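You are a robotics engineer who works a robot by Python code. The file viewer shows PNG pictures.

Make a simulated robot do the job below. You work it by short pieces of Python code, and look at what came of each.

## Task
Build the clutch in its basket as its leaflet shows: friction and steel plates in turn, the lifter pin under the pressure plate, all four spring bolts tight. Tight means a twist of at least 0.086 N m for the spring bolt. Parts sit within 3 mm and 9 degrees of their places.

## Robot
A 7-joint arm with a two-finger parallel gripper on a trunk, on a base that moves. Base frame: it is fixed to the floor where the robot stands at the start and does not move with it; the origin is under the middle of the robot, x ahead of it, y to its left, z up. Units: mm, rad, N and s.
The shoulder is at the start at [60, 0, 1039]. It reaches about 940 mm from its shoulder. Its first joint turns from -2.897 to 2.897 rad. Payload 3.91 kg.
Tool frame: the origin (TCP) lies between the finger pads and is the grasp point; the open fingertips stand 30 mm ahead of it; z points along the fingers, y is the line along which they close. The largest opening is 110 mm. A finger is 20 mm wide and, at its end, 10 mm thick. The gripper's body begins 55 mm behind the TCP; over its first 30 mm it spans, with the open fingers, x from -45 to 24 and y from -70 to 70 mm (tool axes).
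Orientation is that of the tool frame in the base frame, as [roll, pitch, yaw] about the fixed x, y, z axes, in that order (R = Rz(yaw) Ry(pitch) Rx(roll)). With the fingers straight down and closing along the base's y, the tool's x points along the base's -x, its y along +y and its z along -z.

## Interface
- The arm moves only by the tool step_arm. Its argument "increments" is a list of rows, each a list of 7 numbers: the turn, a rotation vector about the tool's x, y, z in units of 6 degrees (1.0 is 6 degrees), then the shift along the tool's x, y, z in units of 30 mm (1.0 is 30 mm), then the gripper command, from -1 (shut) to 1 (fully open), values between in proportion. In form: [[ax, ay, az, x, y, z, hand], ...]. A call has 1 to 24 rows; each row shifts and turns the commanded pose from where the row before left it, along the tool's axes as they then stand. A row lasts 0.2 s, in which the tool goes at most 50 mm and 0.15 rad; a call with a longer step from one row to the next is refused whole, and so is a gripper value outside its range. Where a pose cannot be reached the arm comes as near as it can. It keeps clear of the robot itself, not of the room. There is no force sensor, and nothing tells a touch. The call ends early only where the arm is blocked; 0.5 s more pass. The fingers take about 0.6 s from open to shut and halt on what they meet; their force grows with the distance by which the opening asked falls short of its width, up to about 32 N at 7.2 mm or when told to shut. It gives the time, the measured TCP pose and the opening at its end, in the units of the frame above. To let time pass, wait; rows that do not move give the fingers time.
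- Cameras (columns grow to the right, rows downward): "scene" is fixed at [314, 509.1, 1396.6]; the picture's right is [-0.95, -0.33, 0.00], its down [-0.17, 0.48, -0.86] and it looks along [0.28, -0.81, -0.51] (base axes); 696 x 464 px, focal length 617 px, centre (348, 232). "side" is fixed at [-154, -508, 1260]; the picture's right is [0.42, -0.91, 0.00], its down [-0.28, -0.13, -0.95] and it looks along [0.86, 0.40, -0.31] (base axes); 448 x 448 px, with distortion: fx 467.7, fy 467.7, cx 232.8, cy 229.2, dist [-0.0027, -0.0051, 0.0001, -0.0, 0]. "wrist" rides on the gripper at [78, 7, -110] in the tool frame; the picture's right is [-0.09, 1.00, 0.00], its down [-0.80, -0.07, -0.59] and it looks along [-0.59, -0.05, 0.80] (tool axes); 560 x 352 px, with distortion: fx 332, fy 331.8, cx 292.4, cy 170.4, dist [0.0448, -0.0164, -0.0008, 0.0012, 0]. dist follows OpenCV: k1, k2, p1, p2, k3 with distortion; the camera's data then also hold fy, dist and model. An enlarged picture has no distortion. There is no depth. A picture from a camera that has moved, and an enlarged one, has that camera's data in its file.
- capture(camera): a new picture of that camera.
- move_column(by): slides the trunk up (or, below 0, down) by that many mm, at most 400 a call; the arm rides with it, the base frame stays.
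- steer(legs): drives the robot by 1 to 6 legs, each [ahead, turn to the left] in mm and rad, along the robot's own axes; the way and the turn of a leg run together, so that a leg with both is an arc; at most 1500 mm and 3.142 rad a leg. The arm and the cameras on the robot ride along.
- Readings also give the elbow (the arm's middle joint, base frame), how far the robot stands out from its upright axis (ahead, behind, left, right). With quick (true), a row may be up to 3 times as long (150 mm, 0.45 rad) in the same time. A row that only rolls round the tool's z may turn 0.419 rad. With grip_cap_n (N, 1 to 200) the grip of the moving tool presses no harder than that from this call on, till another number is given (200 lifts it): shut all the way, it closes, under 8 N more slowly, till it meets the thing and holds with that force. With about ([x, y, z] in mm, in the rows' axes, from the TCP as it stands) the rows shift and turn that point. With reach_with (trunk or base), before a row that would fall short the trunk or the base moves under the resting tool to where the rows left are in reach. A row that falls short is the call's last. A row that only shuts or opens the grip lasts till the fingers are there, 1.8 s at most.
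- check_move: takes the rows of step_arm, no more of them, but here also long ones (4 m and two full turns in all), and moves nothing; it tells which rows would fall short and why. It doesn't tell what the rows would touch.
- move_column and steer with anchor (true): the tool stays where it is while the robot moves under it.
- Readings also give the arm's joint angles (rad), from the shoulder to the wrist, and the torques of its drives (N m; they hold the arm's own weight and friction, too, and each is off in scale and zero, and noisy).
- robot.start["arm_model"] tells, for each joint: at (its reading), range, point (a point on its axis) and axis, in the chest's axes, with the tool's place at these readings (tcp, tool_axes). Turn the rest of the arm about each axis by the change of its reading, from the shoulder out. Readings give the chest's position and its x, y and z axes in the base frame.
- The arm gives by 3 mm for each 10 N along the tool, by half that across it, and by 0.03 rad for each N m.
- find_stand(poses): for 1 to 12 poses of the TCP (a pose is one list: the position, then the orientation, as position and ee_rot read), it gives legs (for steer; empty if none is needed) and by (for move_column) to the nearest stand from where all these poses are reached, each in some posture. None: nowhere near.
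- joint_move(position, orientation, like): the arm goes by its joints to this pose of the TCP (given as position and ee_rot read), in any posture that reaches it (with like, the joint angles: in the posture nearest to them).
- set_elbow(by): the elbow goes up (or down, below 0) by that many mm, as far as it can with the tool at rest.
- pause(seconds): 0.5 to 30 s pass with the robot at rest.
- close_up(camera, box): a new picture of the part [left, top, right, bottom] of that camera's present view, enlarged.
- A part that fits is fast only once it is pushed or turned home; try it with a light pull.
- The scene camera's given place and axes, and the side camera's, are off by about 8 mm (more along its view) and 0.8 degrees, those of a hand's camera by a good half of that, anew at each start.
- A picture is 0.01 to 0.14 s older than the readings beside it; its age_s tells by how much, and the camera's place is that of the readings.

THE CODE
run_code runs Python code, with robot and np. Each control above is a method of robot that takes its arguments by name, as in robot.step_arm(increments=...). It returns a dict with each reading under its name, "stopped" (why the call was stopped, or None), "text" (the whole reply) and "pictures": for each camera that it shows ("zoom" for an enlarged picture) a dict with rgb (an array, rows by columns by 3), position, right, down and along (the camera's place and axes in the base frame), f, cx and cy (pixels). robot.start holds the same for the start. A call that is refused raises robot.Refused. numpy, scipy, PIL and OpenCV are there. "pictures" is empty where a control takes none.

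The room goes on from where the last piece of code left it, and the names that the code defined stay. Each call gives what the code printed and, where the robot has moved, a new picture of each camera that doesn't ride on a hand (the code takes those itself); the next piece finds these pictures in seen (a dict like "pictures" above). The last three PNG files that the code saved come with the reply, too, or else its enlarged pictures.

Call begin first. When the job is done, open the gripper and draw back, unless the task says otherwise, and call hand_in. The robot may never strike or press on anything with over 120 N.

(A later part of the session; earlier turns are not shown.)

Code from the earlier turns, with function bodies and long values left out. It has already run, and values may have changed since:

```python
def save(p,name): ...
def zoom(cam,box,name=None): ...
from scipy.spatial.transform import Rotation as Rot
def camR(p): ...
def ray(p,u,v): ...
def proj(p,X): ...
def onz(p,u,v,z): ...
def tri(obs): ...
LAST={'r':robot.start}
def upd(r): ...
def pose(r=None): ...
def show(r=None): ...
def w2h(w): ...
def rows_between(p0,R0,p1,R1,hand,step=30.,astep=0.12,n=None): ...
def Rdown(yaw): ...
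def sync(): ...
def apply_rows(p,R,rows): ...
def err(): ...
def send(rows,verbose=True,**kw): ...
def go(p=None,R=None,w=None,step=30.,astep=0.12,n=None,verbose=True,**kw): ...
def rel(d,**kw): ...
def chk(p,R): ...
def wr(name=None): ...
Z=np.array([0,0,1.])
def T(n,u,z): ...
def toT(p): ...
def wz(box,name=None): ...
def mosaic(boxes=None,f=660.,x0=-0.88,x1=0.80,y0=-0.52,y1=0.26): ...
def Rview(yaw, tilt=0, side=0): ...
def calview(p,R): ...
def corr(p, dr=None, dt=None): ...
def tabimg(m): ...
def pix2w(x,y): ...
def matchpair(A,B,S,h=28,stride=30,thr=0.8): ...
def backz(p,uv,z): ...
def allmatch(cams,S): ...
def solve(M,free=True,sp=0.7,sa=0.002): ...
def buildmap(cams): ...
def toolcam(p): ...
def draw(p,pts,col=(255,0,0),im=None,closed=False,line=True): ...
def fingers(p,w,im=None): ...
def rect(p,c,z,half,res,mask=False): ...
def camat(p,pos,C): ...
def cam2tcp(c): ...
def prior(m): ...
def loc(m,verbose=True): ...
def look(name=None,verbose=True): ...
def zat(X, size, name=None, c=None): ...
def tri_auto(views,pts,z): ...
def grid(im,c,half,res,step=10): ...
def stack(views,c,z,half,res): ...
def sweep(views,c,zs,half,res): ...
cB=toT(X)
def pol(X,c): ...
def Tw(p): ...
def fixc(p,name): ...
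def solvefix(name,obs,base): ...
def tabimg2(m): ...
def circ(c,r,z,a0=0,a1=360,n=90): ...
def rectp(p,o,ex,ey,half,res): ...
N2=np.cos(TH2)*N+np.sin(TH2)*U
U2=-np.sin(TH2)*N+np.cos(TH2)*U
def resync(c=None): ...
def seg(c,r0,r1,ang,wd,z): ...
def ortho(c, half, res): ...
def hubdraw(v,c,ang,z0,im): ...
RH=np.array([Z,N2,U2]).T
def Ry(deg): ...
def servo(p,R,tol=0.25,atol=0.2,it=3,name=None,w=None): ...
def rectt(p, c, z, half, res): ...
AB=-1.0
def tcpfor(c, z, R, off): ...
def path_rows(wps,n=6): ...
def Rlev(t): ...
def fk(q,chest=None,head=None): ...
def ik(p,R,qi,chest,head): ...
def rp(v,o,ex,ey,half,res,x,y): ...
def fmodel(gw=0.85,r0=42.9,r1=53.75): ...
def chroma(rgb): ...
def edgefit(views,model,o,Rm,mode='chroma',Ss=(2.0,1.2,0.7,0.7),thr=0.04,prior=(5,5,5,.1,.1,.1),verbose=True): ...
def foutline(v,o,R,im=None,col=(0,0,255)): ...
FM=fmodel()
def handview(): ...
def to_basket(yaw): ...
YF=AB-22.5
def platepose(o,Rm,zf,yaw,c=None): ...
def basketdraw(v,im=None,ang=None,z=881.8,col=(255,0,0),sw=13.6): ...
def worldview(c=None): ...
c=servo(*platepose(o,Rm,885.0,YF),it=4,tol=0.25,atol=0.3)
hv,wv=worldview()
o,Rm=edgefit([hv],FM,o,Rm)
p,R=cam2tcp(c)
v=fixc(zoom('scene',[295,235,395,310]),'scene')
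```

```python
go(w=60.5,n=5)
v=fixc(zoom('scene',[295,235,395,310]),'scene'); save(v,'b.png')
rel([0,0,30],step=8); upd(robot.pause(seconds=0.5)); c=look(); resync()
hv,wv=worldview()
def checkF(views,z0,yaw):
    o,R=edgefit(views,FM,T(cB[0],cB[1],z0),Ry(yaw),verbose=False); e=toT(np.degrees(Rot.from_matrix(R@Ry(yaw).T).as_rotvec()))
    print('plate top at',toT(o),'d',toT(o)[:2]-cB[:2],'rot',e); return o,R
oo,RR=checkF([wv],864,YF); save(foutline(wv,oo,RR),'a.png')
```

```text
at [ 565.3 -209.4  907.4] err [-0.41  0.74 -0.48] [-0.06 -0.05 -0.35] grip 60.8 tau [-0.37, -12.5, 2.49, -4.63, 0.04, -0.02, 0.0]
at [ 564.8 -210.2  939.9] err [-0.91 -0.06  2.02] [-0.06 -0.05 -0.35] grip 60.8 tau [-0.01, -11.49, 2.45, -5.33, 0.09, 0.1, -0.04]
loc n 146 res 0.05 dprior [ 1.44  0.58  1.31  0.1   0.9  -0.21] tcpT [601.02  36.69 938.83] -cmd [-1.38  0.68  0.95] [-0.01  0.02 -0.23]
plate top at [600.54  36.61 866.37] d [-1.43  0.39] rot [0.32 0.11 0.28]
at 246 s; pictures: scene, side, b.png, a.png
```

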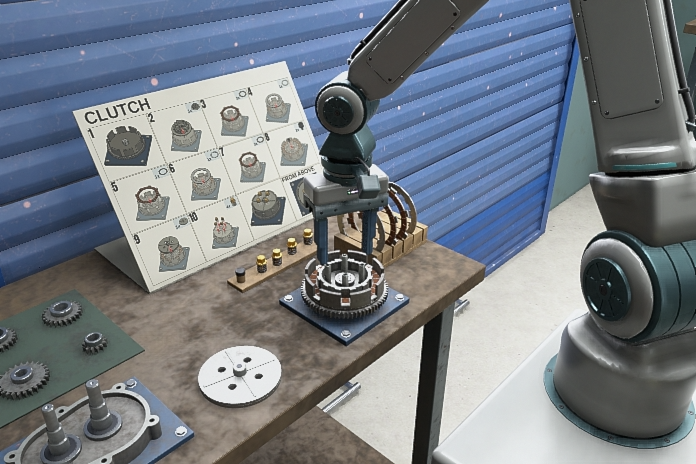

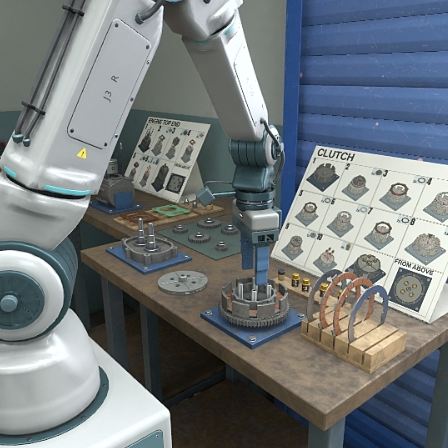

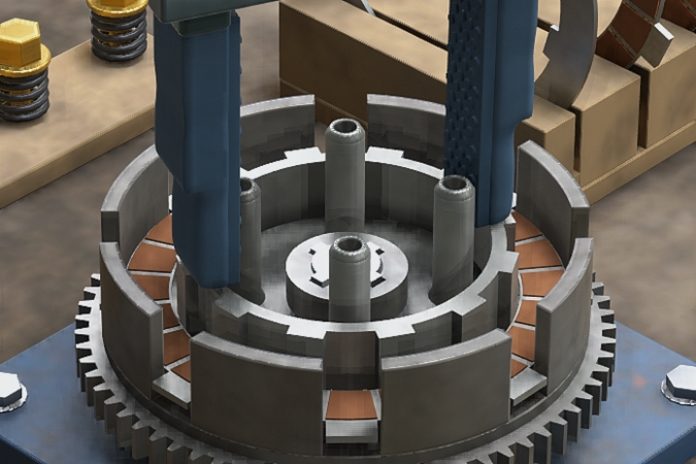

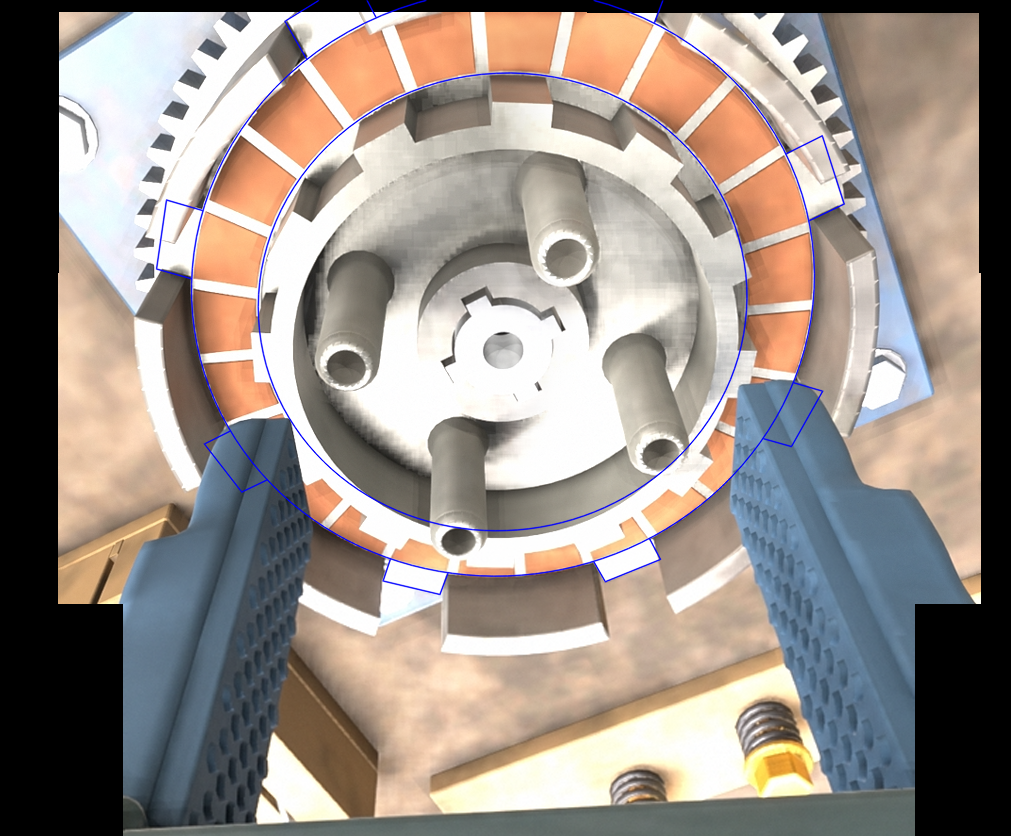

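```python
def fixviews():
    return fixc(zoom('scene',[295,245,395,320]),'scene'),fixc(zoom('side',[213,262,297,346]),'side')
va,vb=fixviews()
oo,RR=checkF([wv,va,vb],864.5,YF)
save(np.hstack([foutline(va,oo,RR)[:448],foutline(vb,oo,RR)]),'a.png')
```

```text
plate top at [600.99  36.03 864.45] d [-0.97 -0.19] rot [ 0.28 -1.16  0.01]
at 246 s; pictures: a.png
```

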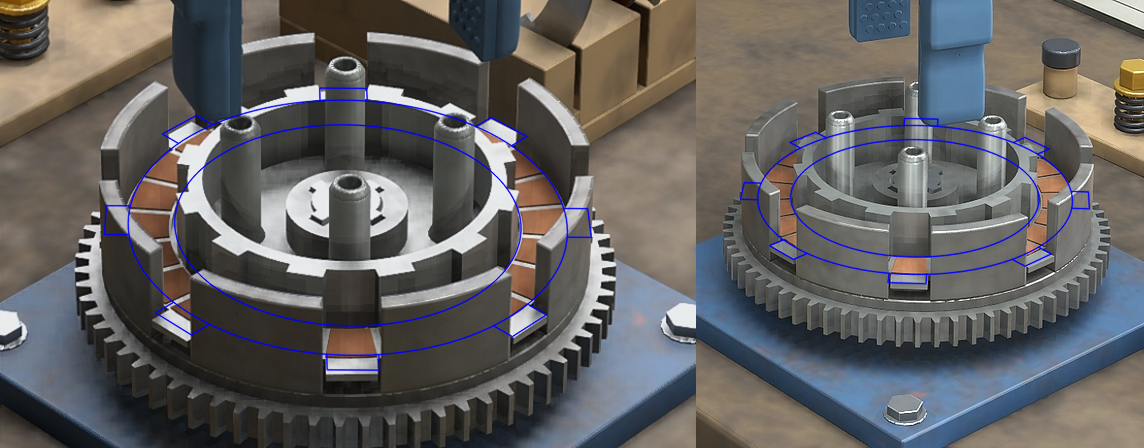

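```python
def to_rack(u_,z_,w):
    go(T(602,20,1000),Ry(-40),verbose=False)
    go(T(600,-100,1040),Rlev(0),w=w,verbose=False)
    go(T(630,-220,1040),Rlev(45),verbose=False)
    go(T(665,-255,985),Rlev(85),verbose=False)
    go(T(669,u_,z_),RH,step=20)
to_rack(-225,900,44)
upd(robot.pause(seconds=0.5)); c=look(); resync()
hv,wv1=worldview()
c=servo(T(669,-203,884),RH,it=1)
hv,wv2=worldview()
ims=[grid(rectp(v,T(669,-162.5,884),N2,Z,62,0.15),0,62,0.15) for v in (wv1,wv2)]
save(np.hstack(ims),'a.png')
```

```text
at [ 522.4 -475.7  897.8] err [ 1.09  0.14 -2.2 ] [ 0.28 -0.27  0.15] grip 44.1 tau [-0.14, -23.42, 5.41, -3.71, 0.87, 0.81, 0.0]
loc n 57 res 0.11 dprior [ 1.4  -0.09  1.17 -0.04  1.8   1.31] tcpT [ 669.49 -222.21  898.99] -cmd [ 0.49  2.79 -1.01] [ 0.47 -0.1   0.12]
servo 0 n 76 err [-1.44 -0.01  0.52] [-0.25 -0.2   0.06]
at 257 s; pictures: scene, side, a.png
```

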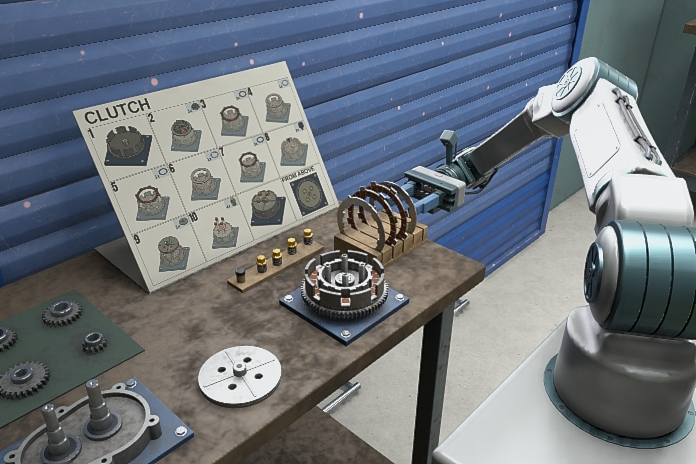

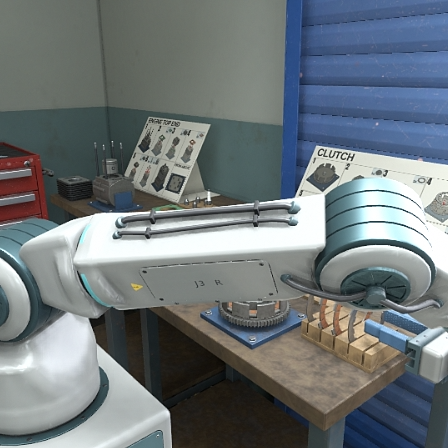

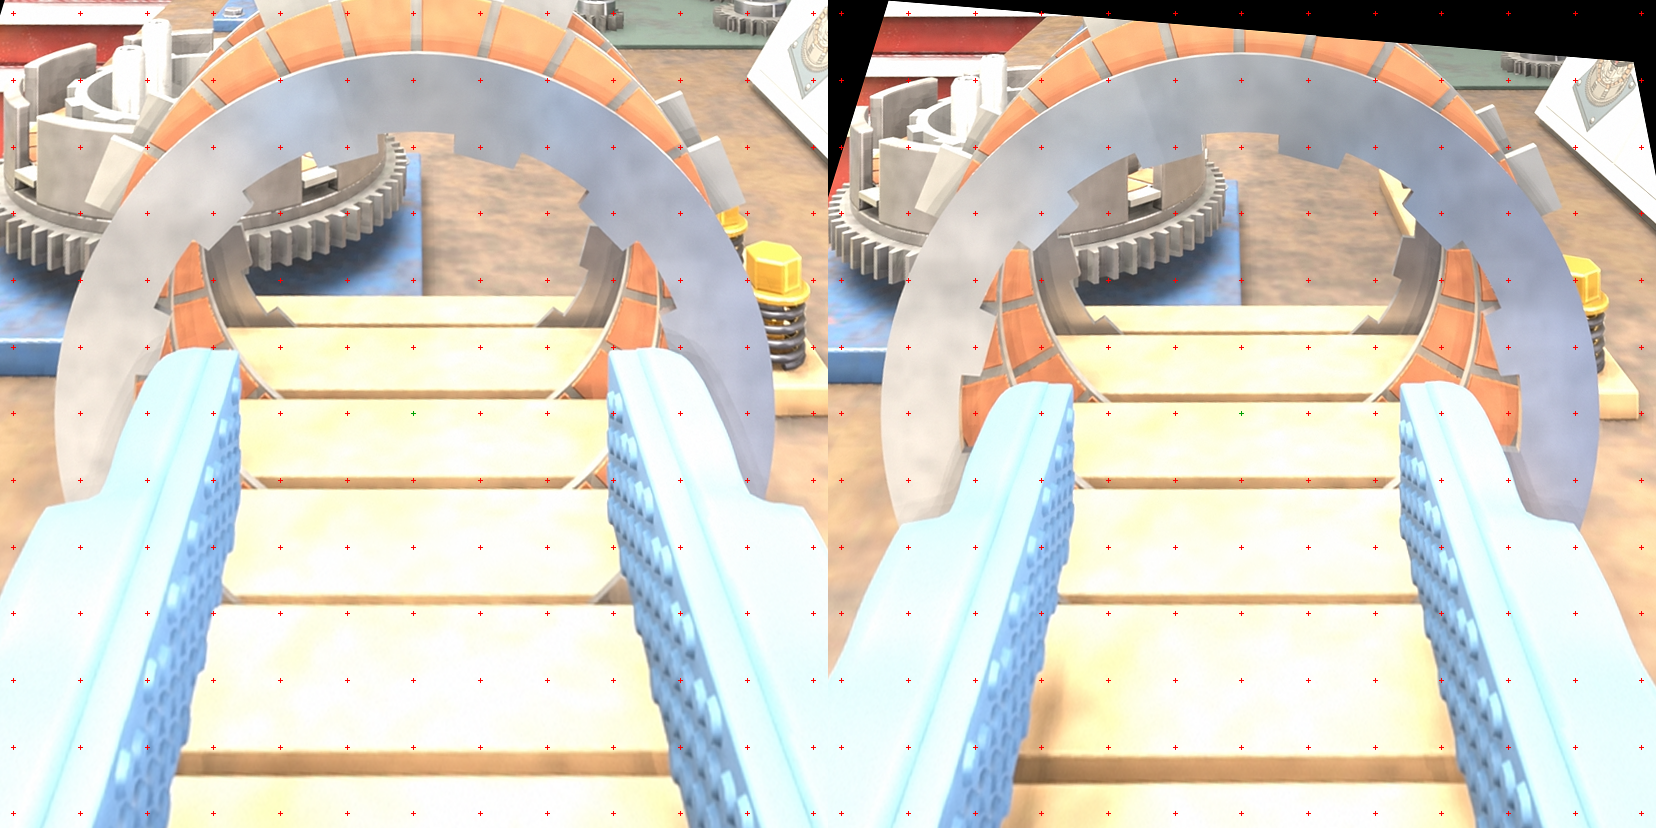

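```python
SG=dict(R=54.,root=42.4,tip=39.45,gw=11.4,t=2.0)
def smodel(campos_local,hidden_only=False):
    P=[];Nn=[]
    for a in np.radians(np.arange(0,360,4)):
        e=np.array([np.cos(a),np.sin(a),0]); P.append(SG['R']*e);Nn.append(e)
    for k in range(12):
        a=np.radians(30*k); e=np.array([np.cos(a),np.sin(a),0]); t=np.array([-e[1],e[0],0])
        for s in (-1,1):
            for r in (40.1,40.6,41.1): P.append(r*e+s*SG['gw']/2*t); Nn.append(-s*t)
        for d,r in ((-4,'root'),(0,'root'),(4,'root'),(11.5,'tip'),(15,'tip'),(18.5,'tip')):
            b=a+np.radians(d); e2=np.array([np.cos(b),np.sin(b),0]); P.append(SG[r]*e2);Nn.append(-e2)
    P=np.array(P);Nn=np.array(Nn); vis=((campos_local-P)*Nn).sum(1)>0
    P[vis,2]=SG['t']
    return (P[~vis],Nn[~vis]) if hidden_only else (P,Nn)
def soutline(v,o,R,im=None,col=(0,0,255)):
    a=np.radians(np.arange(0,361,3)); im=draw(v,np.c_[54*np.cos(a),54*np.sin(a),0*a]@R.T+o,col,im); pts=[]
    d0=np.degrees(np.arcsin(SG['gw']/2/SG['root']));d1=np.degrees(np.arcsin(SG['gw']/2/SG['tip']))
    for k in range(12):
        for d,r in ((-d0,'root'),(0,'root'),(d0,'root'),(d1,'tip'),(15,'tip'),(30-d1,'tip')):
            b=np.radians(30*k+d); pts.append([SG[r]*np.cos(b),SG[r]*np.sin(b),0])
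    return draw(v,np.array(pts)@R.T+o,col,im,closed=True)
def sfit(v,o,R,Ss=(1.5,1.0,0.6,0.6),**kw): return edgefit([v],smodel((v['position']-o)@R),o,R,mode='grad',Ss=Ss,thr=25,**kw)
cS=T(669.1,-162.5,884)
c=servo(cS-U2*(30-6.0),RH,it=2,tol=0.5,atol=0.4)
hv,wv=worldview(); p,R=cam2tcp(c); print(R.T@(cS-p))
o,Rm=sfit(hv,R.T@(cS-p),R.T@RH); save(soutline(hv,o,Rm),'a.png')
```

```text
servo 0 n 58 err [ 0.66 -0.79 -0.57] [ 0.09  0.22 -0.39]
servo 1 n 41 err [ 0.17 -0.35  0.39] [0.09 0.21 0.08]
[-0.43 -0.14 24.35]
fit n 146 inl 105 med 0.060 o [-0.32 -0.24 24.37] rot [ 0.08  0.09 -0.09]
at 259 s; pictures: scene, side, a.png
```

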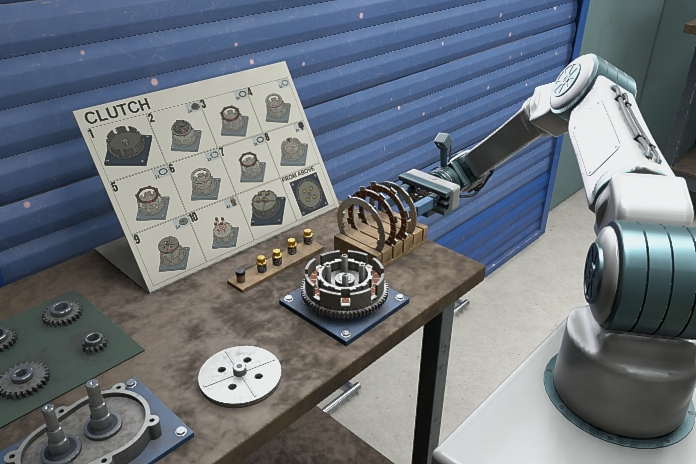

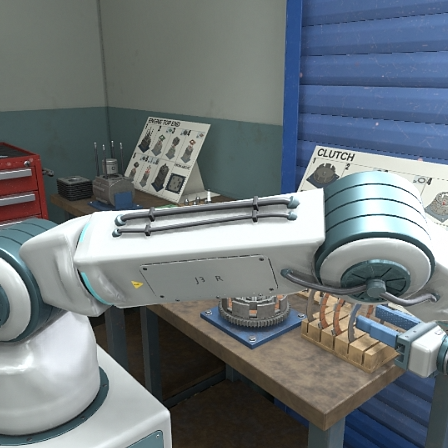

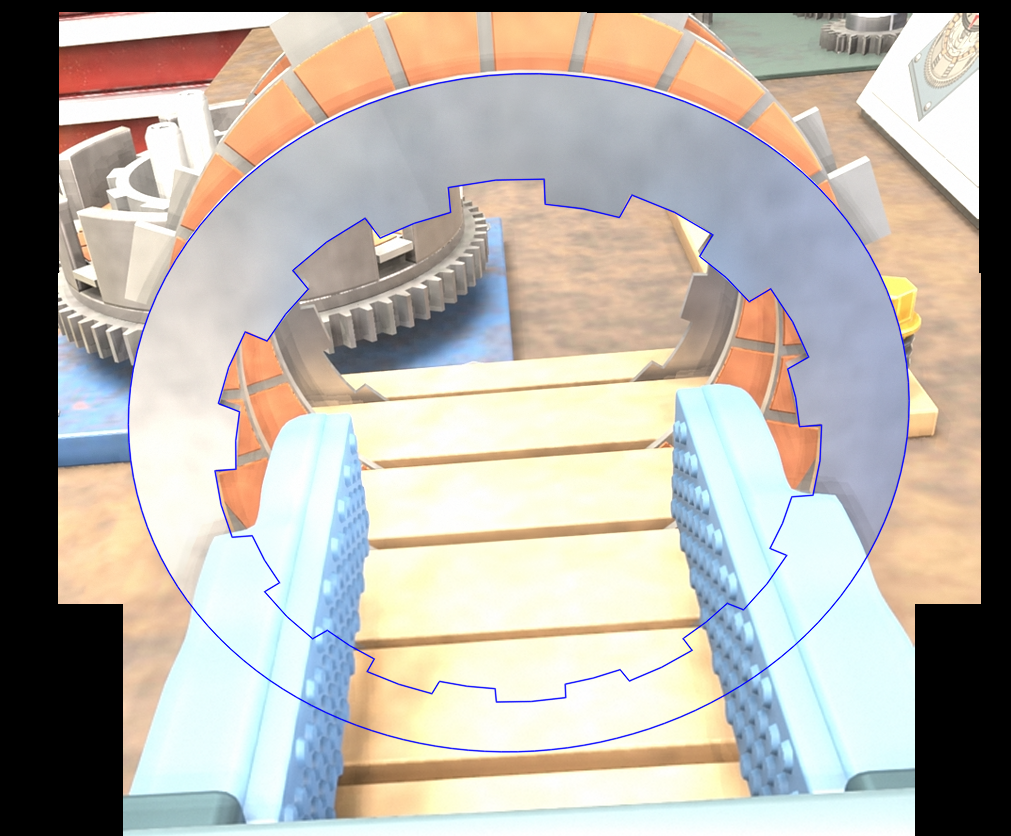

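```python
go(w=52,n=3); go(w=63,n=5)
hv=handview(); o,Rm=sfit(hv,o,Rm)
go(w=68,n=3)
rel([0,0,10],step=4)
hv=handview(); o,Rm=sfit(hv,o,Rm)
rel([0,0,25],step=6); rel([0,0,15],step=10)
hv=handview(); o,Rm=sfit(hv,o,Rm); save(soutline(hv,o,Rm),'a.png')
```

```text
at [ 536.9 -441.6  883.3] err [ 0.33 -0.73 -1.09] [-0.02  0.07 -0.05] grip 52.0 tau [-0.29, -22.44, 5.78, -3.44, 0.83, 0.88, -0.02]
at [ 536.8 -441.3  883.2] err [ 0.23 -0.43 -1.19] [0.01 0.05 0.01] grip 57.9 tau [-0.24, -22.15, 5.66, -3.45, 0.73, 0.78, -0.03]
fit n 142 inl 103 med 0.068 o [-0.19 -0.07 23.84] rot [ 0.34 -0.57 -0.17]
at [ 536.8 -441.3  883.4] err [ 0.23 -0.43 -0.99] [-0.11 -0.01  0.01] grip 59.5 tau [-0.28, -22.17, 5.64, -3.46, 0.75, 0.8, -0.03]
at [ 536.4 -443.   892.4] err [-0.17 -2.13 -1.99] [-0.16 -0.05  0.01] grip 59.5 tau [-0.11, -22.82, 6.02, -3.57, 0.97, 1.04, 0.02]
fit n 153 inl 105 med 0.084 o [-0.33 -0.08 23.98] rot [ 0.09 -0.47 -0.04]
at [ 536.3 -443.7  917.5] err [-0.27 -2.83 -1.89] [-0.16  0.    0.07] grip 59.5 tau [-0.18, -22.37, 5.97, -4.03, 0.92, 1.02, 0.0]
at [ 535.6 -443.3  933.3] err [-0.97 -2.43 -1.09] [-0.2  -0.06 -0.1 ] grip 59.5 tau [0.0, -22.4, 5.99, -3.63, 1.03, 0.99, -0.03]
fit n 186 inl 124 med 0.068 o [-0.25 -0.08 23.98] rot [0.05 0.05 0.04]
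at 282 s; pictures: scene, side, a.png
```

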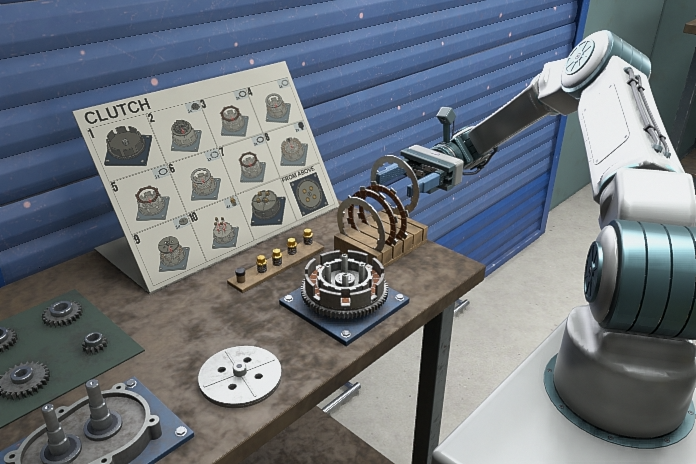

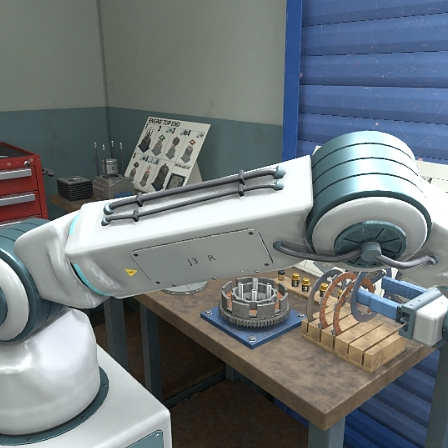

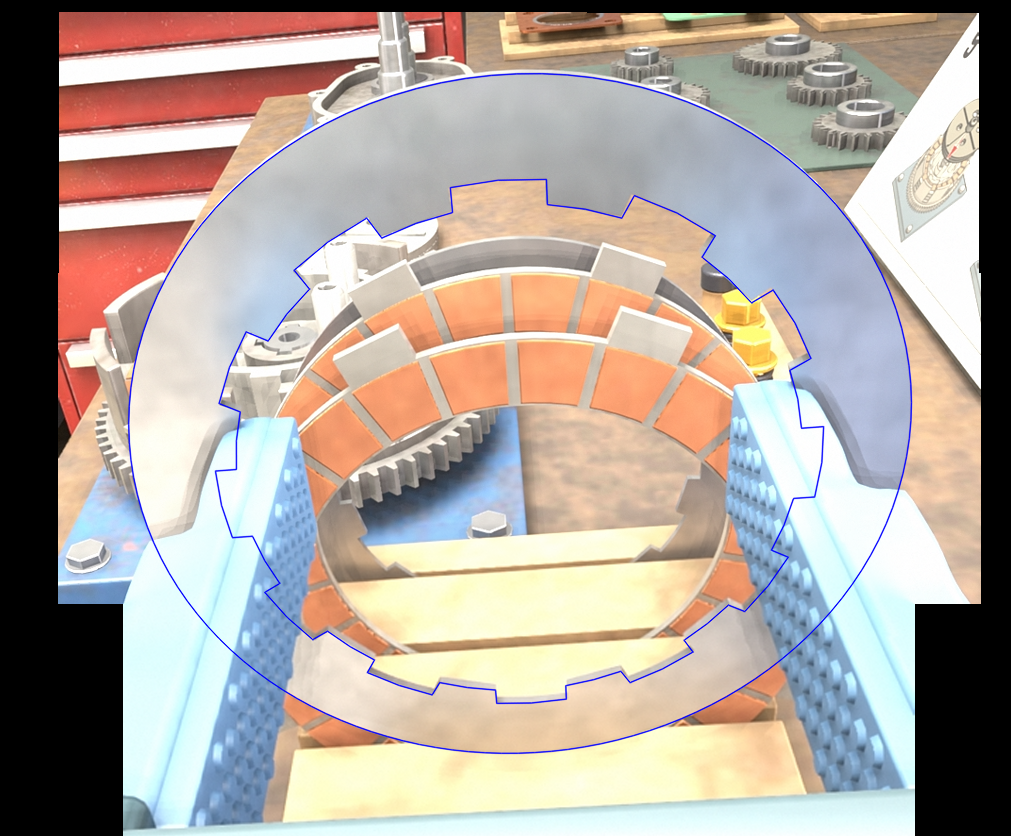

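```python
to_basket(AB)
upd(robot.pause(seconds=0.5)); c=look(); resync()
c=servo(*platepose(o,Rm,890,AB),it=1)
HG=dict(inner=35.2,drum=39.0,tip=41.9,tw=8.6,hz=20.7,pz=36.7)
def hmodel(cam):
    # hub frame like the tool's: z down, origin on the drum's top
    P=[];Nn=[]
    for a in np.radians(np.arange(0,360,5)):
        e=np.array([np.cos(a),np.sin(a),0]); P.append(HG['inner']*e);Nn.append(-e)
    for k in range(12):
        a=np.radians(30*k); e=np.array([np.cos(a),np.sin(a),0]); t=np.array([-e[1],e[0],0])
        for s in (-1,1):
            for r in (39.8,40.5,41.2): P.append(r*e+s*HG['tw']/2*t); Nn.append(s*t)
        for d in (-3,0,3): P.append(HG['tip']*e+d*t); Nn.append(e)
        for d in (11,15,19):
            b=a+np.radians(d); e2=np.array([np.cos(b),np.sin(b),0]); P.append(HG['drum']*e2);Nn.append(e2)
    return np.array(P),np.array(Nn)
def houtline(v,o,R,im=None,col=(255,0,0)):
    a=np.radians(np.arange(0,361,3)); im=draw(v,np.c_[HG['inner']*np.cos(a),HG['inner']*np.sin(a),0*a]@R.T+o,col,im); pts=[]
    for k in range(12):
        b=np.radians(30*k); e=np.array([np.cos(b),np.sin(b),0]); t=np.array([-e[1],e[0],0]); h=HG['tw']/2; r0=np.sqrt(HG['drum']**2-h*h); b2=b+np.radians(15)
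        pts+=[r0*e-h*t,HG['tip']*e-h*t,HG['tip']*e+h*t,r0*e+h*t,HG['drum']*np.array([np.cos(b2),np.sin(b2),0])]
    im=draw(v,np.array(pts)@R.T+o,col,im,closed=True)
    for k in range(4):
        b=np.radians(45+90*k); im=draw(v,np.c_[26*np.cos(b)+3*np.cos(a),26*np.sin(b)+3*np.sin(a),0*a-16]@R.T+o,col,im)
    return im
hv,wv=worldview(); o,Rm=sfit(hv,o,Rm)
oh,Rh=edgefit([wv],hmodel(0),T(cB[0],cB[1],877.5),Ry(AB),mode='grad',Ss=(1.0,0.6,0.6),thr=20,prior=(1,1,0.1,.001,.001,.03),verbose=False); print('hub',toT(oh),np.degrees(Rot.from_matrix(Rh@Ry(AB).T).as_rotvec()))
im=houtline(wv,oh,Rh); save(soutline(hv,o,Rm,im),'a.png'); save(hv,'b.png')
```

```text
at [ 564.3 -211.5  957.7] err [-1.03 -1.5  -2.3 ] [-0.25 -0.2   0.01] grip 59.5 tau [0.26, -11.09, 2.88, -5.71, -0.08, 0.01, -0.01]
loc n 180 res 0.06 dprior [ 0.02  0.69  0.95  0.18 -0.23 -0.04] tcpT [602.43  34.06 957.63] -cmd [ 0.43 -1.94 -2.37] [-0.06 -0.25 -0.08]
servo 0 n 153 err [ 0.19  0.01 -0.02] [-0.1  -0.    0.14]
fit n 181 inl 135 med 0.074 o [-0.27 -0.06 24.04] rot [ 0.26 -0.14  0.02]
hub [601.68  36.19 877.59] [-0.   -0.02 -0.03]
at 309 s; pictures: scene, side, a.png, b.png
```

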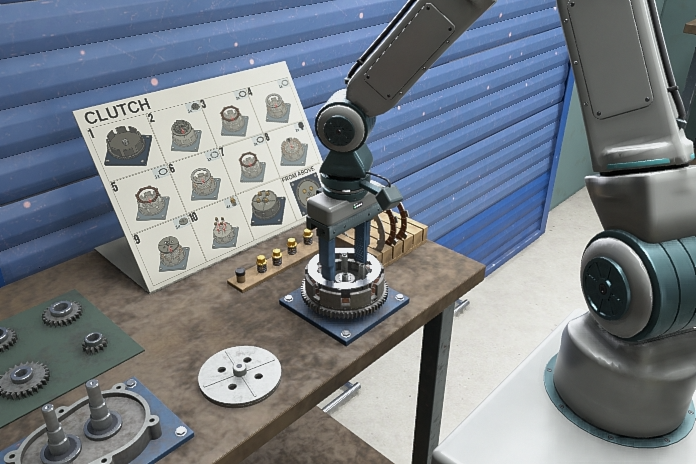

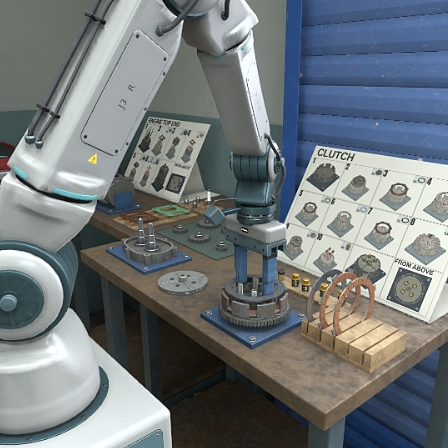

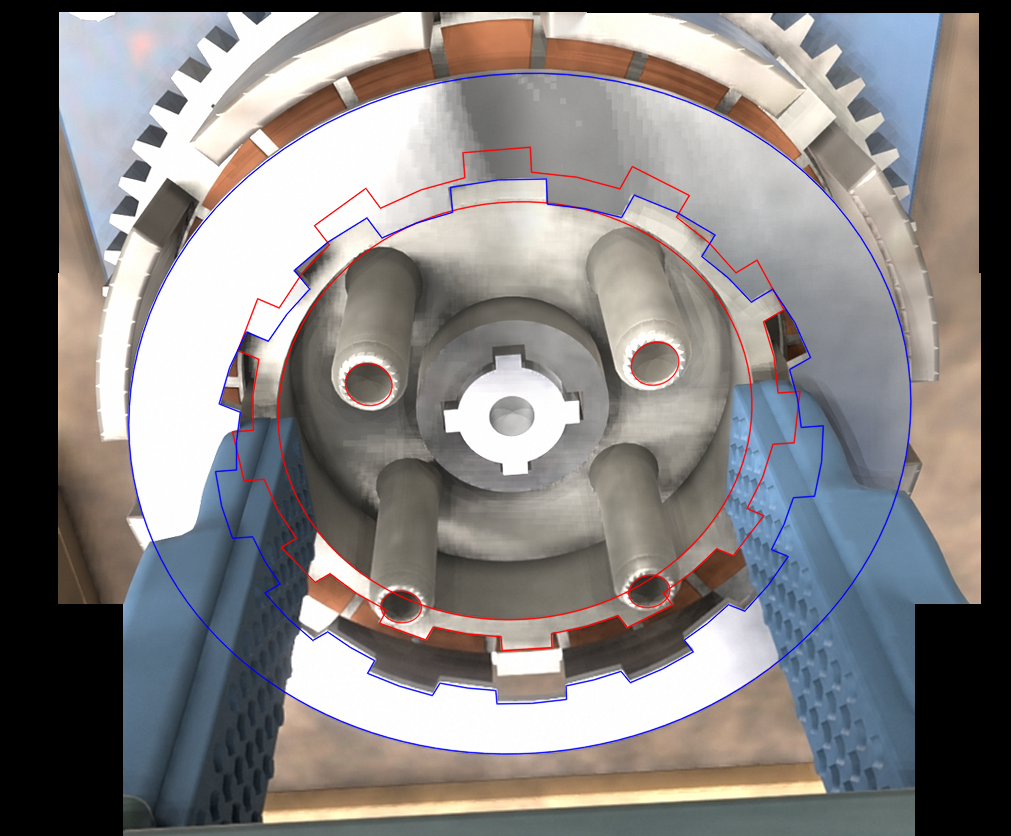

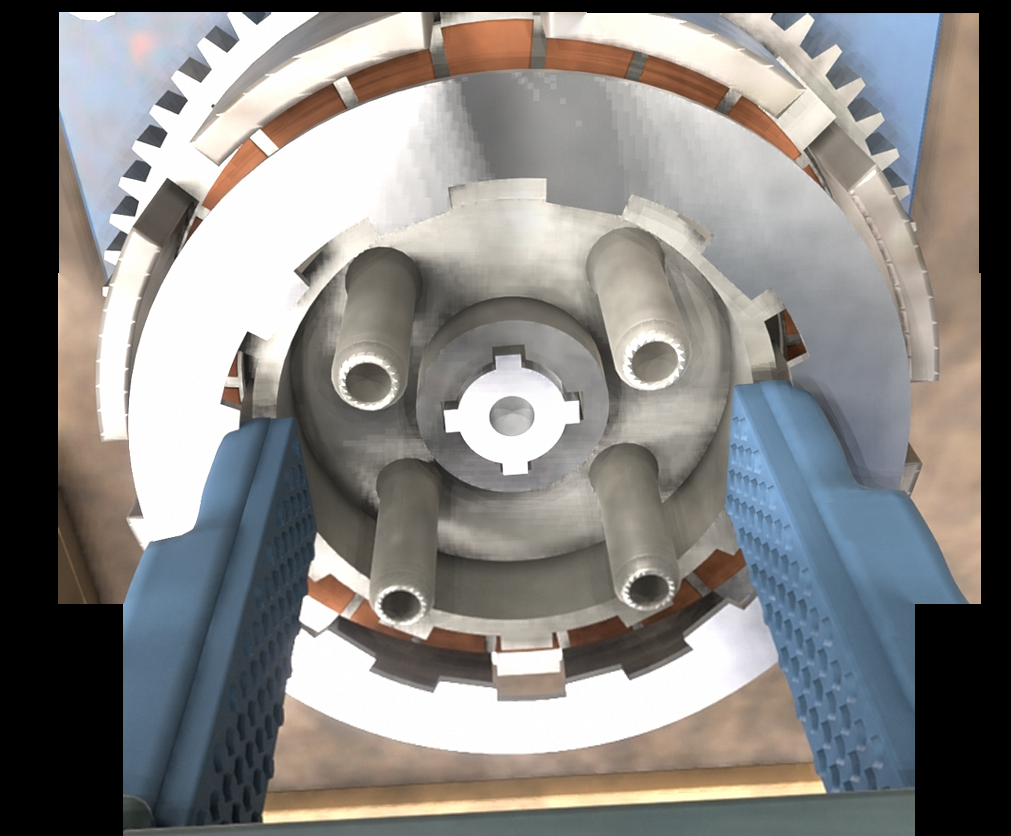

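```python
cHB=np.array([601.8,36.2])
def servo_plate(o,Rm,zf,yaw,cc,tol=0.2,it=7):
    p,R=platepose(o,Rm,zf,yaw,cc)
    for k in range(it):
        go(p,R,verbose=False); upd(robot.pause(seconds=0.5)); c=look(verbose=False); pp,RR=cam2tcp(c); resync(c)
        e=toT(pp+RR@o)-np.array([cc[0],cc[1],zf]); a=toT(np.degrees(Rot.from_matrix(RR@R.T).as_rotvec()))
        print('plate err',e,a,'n',c['nloc'])
        if np.hypot(*e[:2])<tol and abs(e[2])<0.7 and np.abs(a).max()<0.4: break
    return c
c=servo_plate(o,Rm,884.2,AB,cHB,tol=0.25)
hv,wv=worldview(); o,Rm=sfit(hv,o,Rm); p,R=cam2tcp(c)
oh,Rh=edgefit([wv],hmodel(0),T(cB[0],cB[1],877.5),Ry(AB),mode='grad',Ss=(1.0,0.6,0.6),thr=20,prior=(1,1,0.1,.001,.001,.03),verbose=False); print('hub',toT(oh),'plate',toT(p+R@o),'tips',p[2]-30)
save(hv,'b.png')
```

```text
plate err [ 0.53 -0.1   0.66] [0.1  0.17 0.2 ] n 145
plate err [-0.82  0.11  0.42] [ 0.07  0.16 -0.32] n 149
plate err [ 0.06  0.12 -1.07] [-0.26 -0.12  0.19] n 143
plate err [0.73 0.88 0.91] [ 0.42 -0.2   0.19] n 145
plate err [-0.43 -0.04  0.21] [ 0.06  0.16 -0.32] n 150
plate err [-0.13  0.14 -0.24] [-0.32 -0.15  0.18] n 145
fit n 179 inl 136 med 0.071 o [-0.15 -0.09 23.98] rot [ 0.14 -0.06 -0.09]
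hub [601.62  36.17 877.64] plate [601.55  36.31 884.02] tips 877.9974070947126
at 343 s; pictures: scene, side, b.png
```

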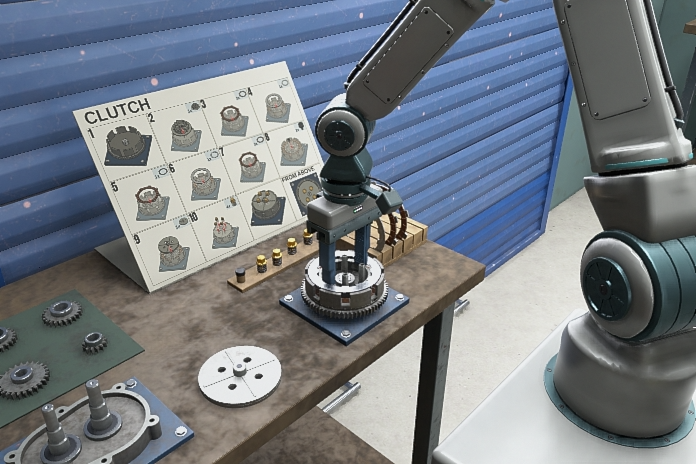

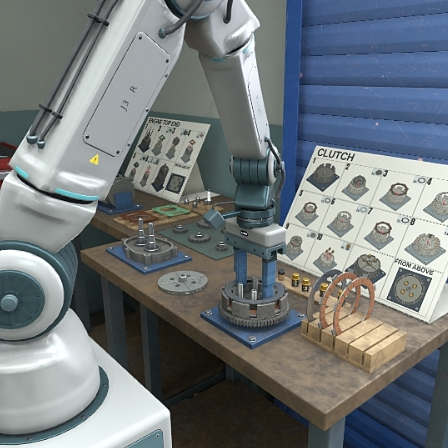

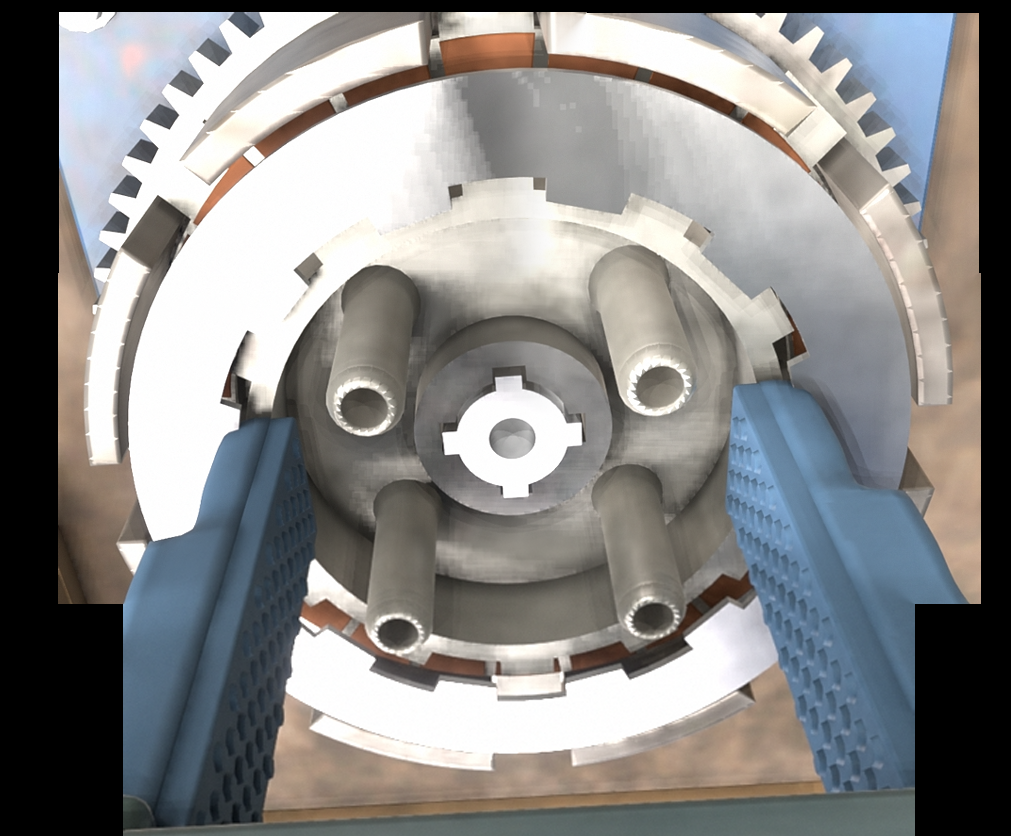

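```python
go(w=48,n=5)
rel([0,0,35],step=10); upd(robot.pause(seconds=0.5)); c=look(); resync()
hv,wv=worldview(); va,vb=fixviews()
oo,RR=sfit(wv,T(601.7,36.2,866.2),Ry(AB),verbose=False); print(toT(oo),np.degrees(Rot.from_matrix(RR@Ry(AB).T).as_rotvec()))
save(soutline(wv,oo,RR),'a.png'); o_=T(601.7,36.2,866.2)
save(np.vstack([np.hstack([va['rgb'][:448],vb['rgb']]),np.hstack([soutline(va,o_,Ry(AB))[:448],soutline(vb,o_,Ry(AB))])]),'b.png')
```

```text
at [ 564.8 -210.1  908. ] err [-0.15 -0.74  0.  ] [-0.15 -0.1   0.04] grip 47.5 tau [-0.25, -12.72, 2.97, -4.53, 0.02, 0.0, -0.02]
at [ 564.7 -210.6  942.5] err [-0.25 -1.24 -0.5 ] [-0.15 -0.1   0.04] grip 47.5 tau [-0.24, -11.62, 2.85, -5.14, 0.04, 0.09, 0.0]
loc n 190 res 0.06 dprior [ 1.65  1.33 -0.08  0.1  -0.24 -0.18] tcpT [601.92  36.12 942.13] -cmd [ 0.53 -0.3  -0.87] [-0.06 -0.05 -0.03]
[600.48  36.43 866.93] [0.16 0.08 0.17]
at 348 s; pictures: scene, side, a.png, b.png
```

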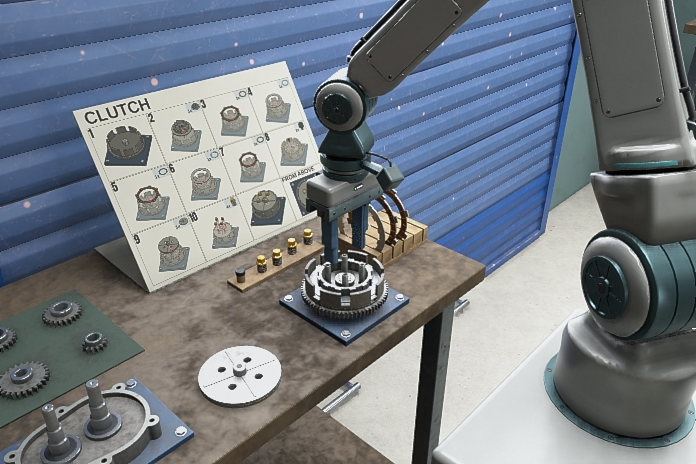

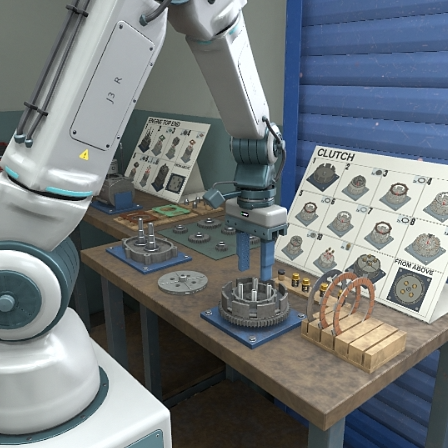

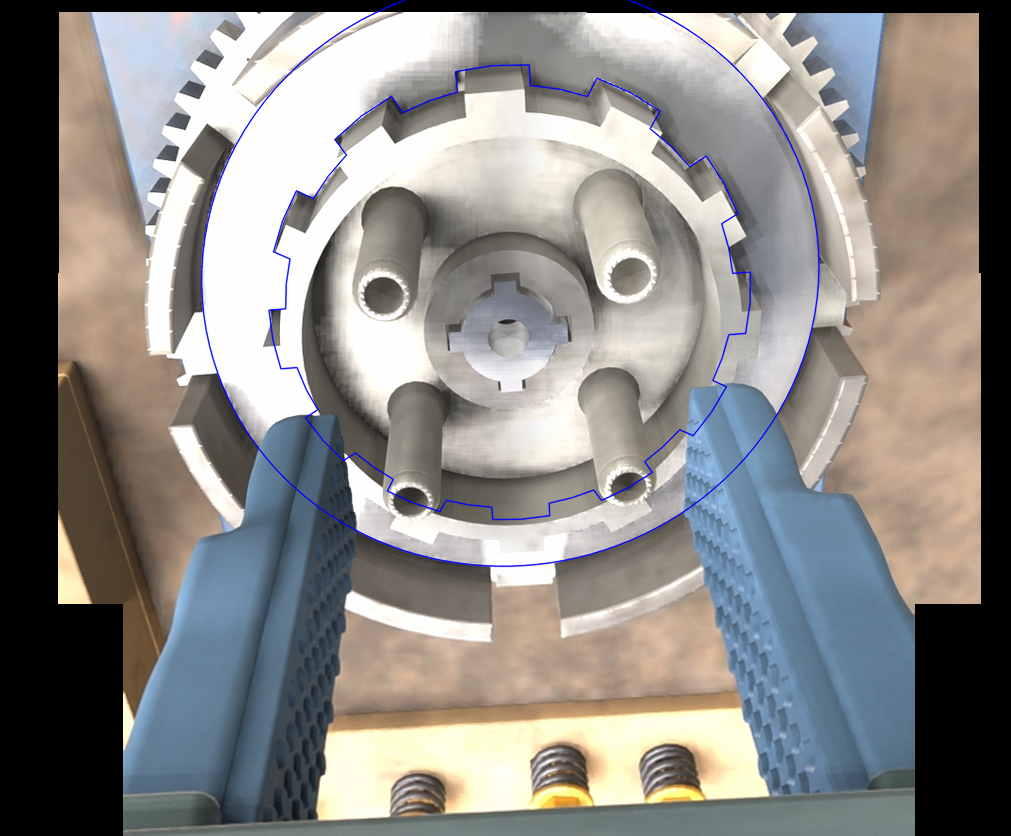

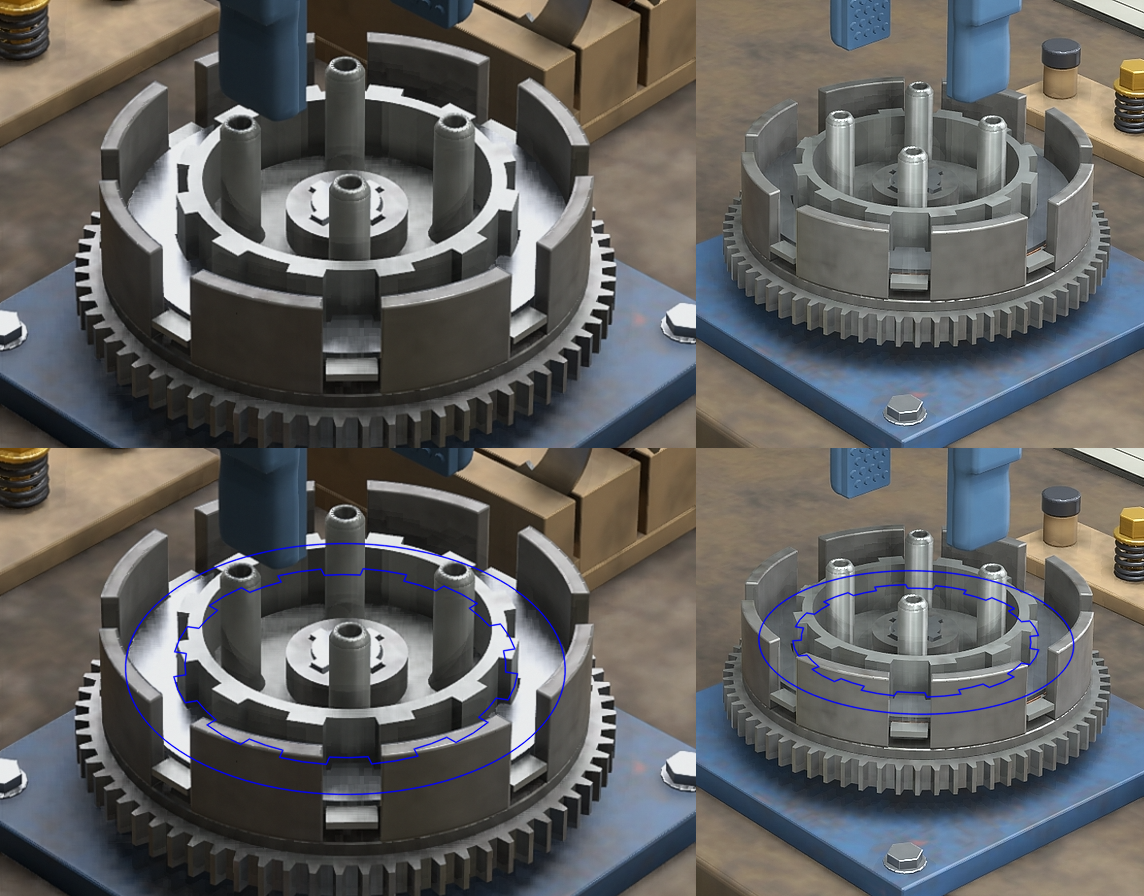

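```python
to_rack(-200,895,50)
upd(robot.pause(seconds=0.5)); c=look(); resync()
c=servo(T(669.7,-175,887.5),RH,it=1)
hv,wv=worldview()
cF,RF=edgefit([wv],FM,T(669.7,-135,887.5),RH,Ss=(3,2,1.2,.7,.7),verbose=False); print(toT(cF),np.degrees(Rot.from_matrix(RH.T@RF).as_rotvec())); save(foutline(wv,cF,RF),'a.png')
v=fixc(zoom('scene',[360,160,470,260]),'scene'); save(v,'c.png')
```

```text
at [ 529.9 -452.2  893.4] err [-1.5   0.76 -1.6 ] [-0.35  0.18  0.15] grip 50.1 tau [0.04, -22.6, 5.64, -3.45, 0.87, 0.89, 0.0]
loc n 69 res 0.11 dprior [ 0.23 -1.19 -0.12  0.16  0.82  0.67] tcpT [ 667.64 -198.73  894.83] -cmd [-1.36  1.27 -0.17] [-0.29 -0.03  0.02]
servo 0 n 67 err [-0.39 -1.29  1.4 ] [ 0.42 -0.05  0.03]
[ 669.37 -135.97  888.35] [0.17 0.13 0.09]
at 360 s; pictures: scene, side, a.png, c.png
```

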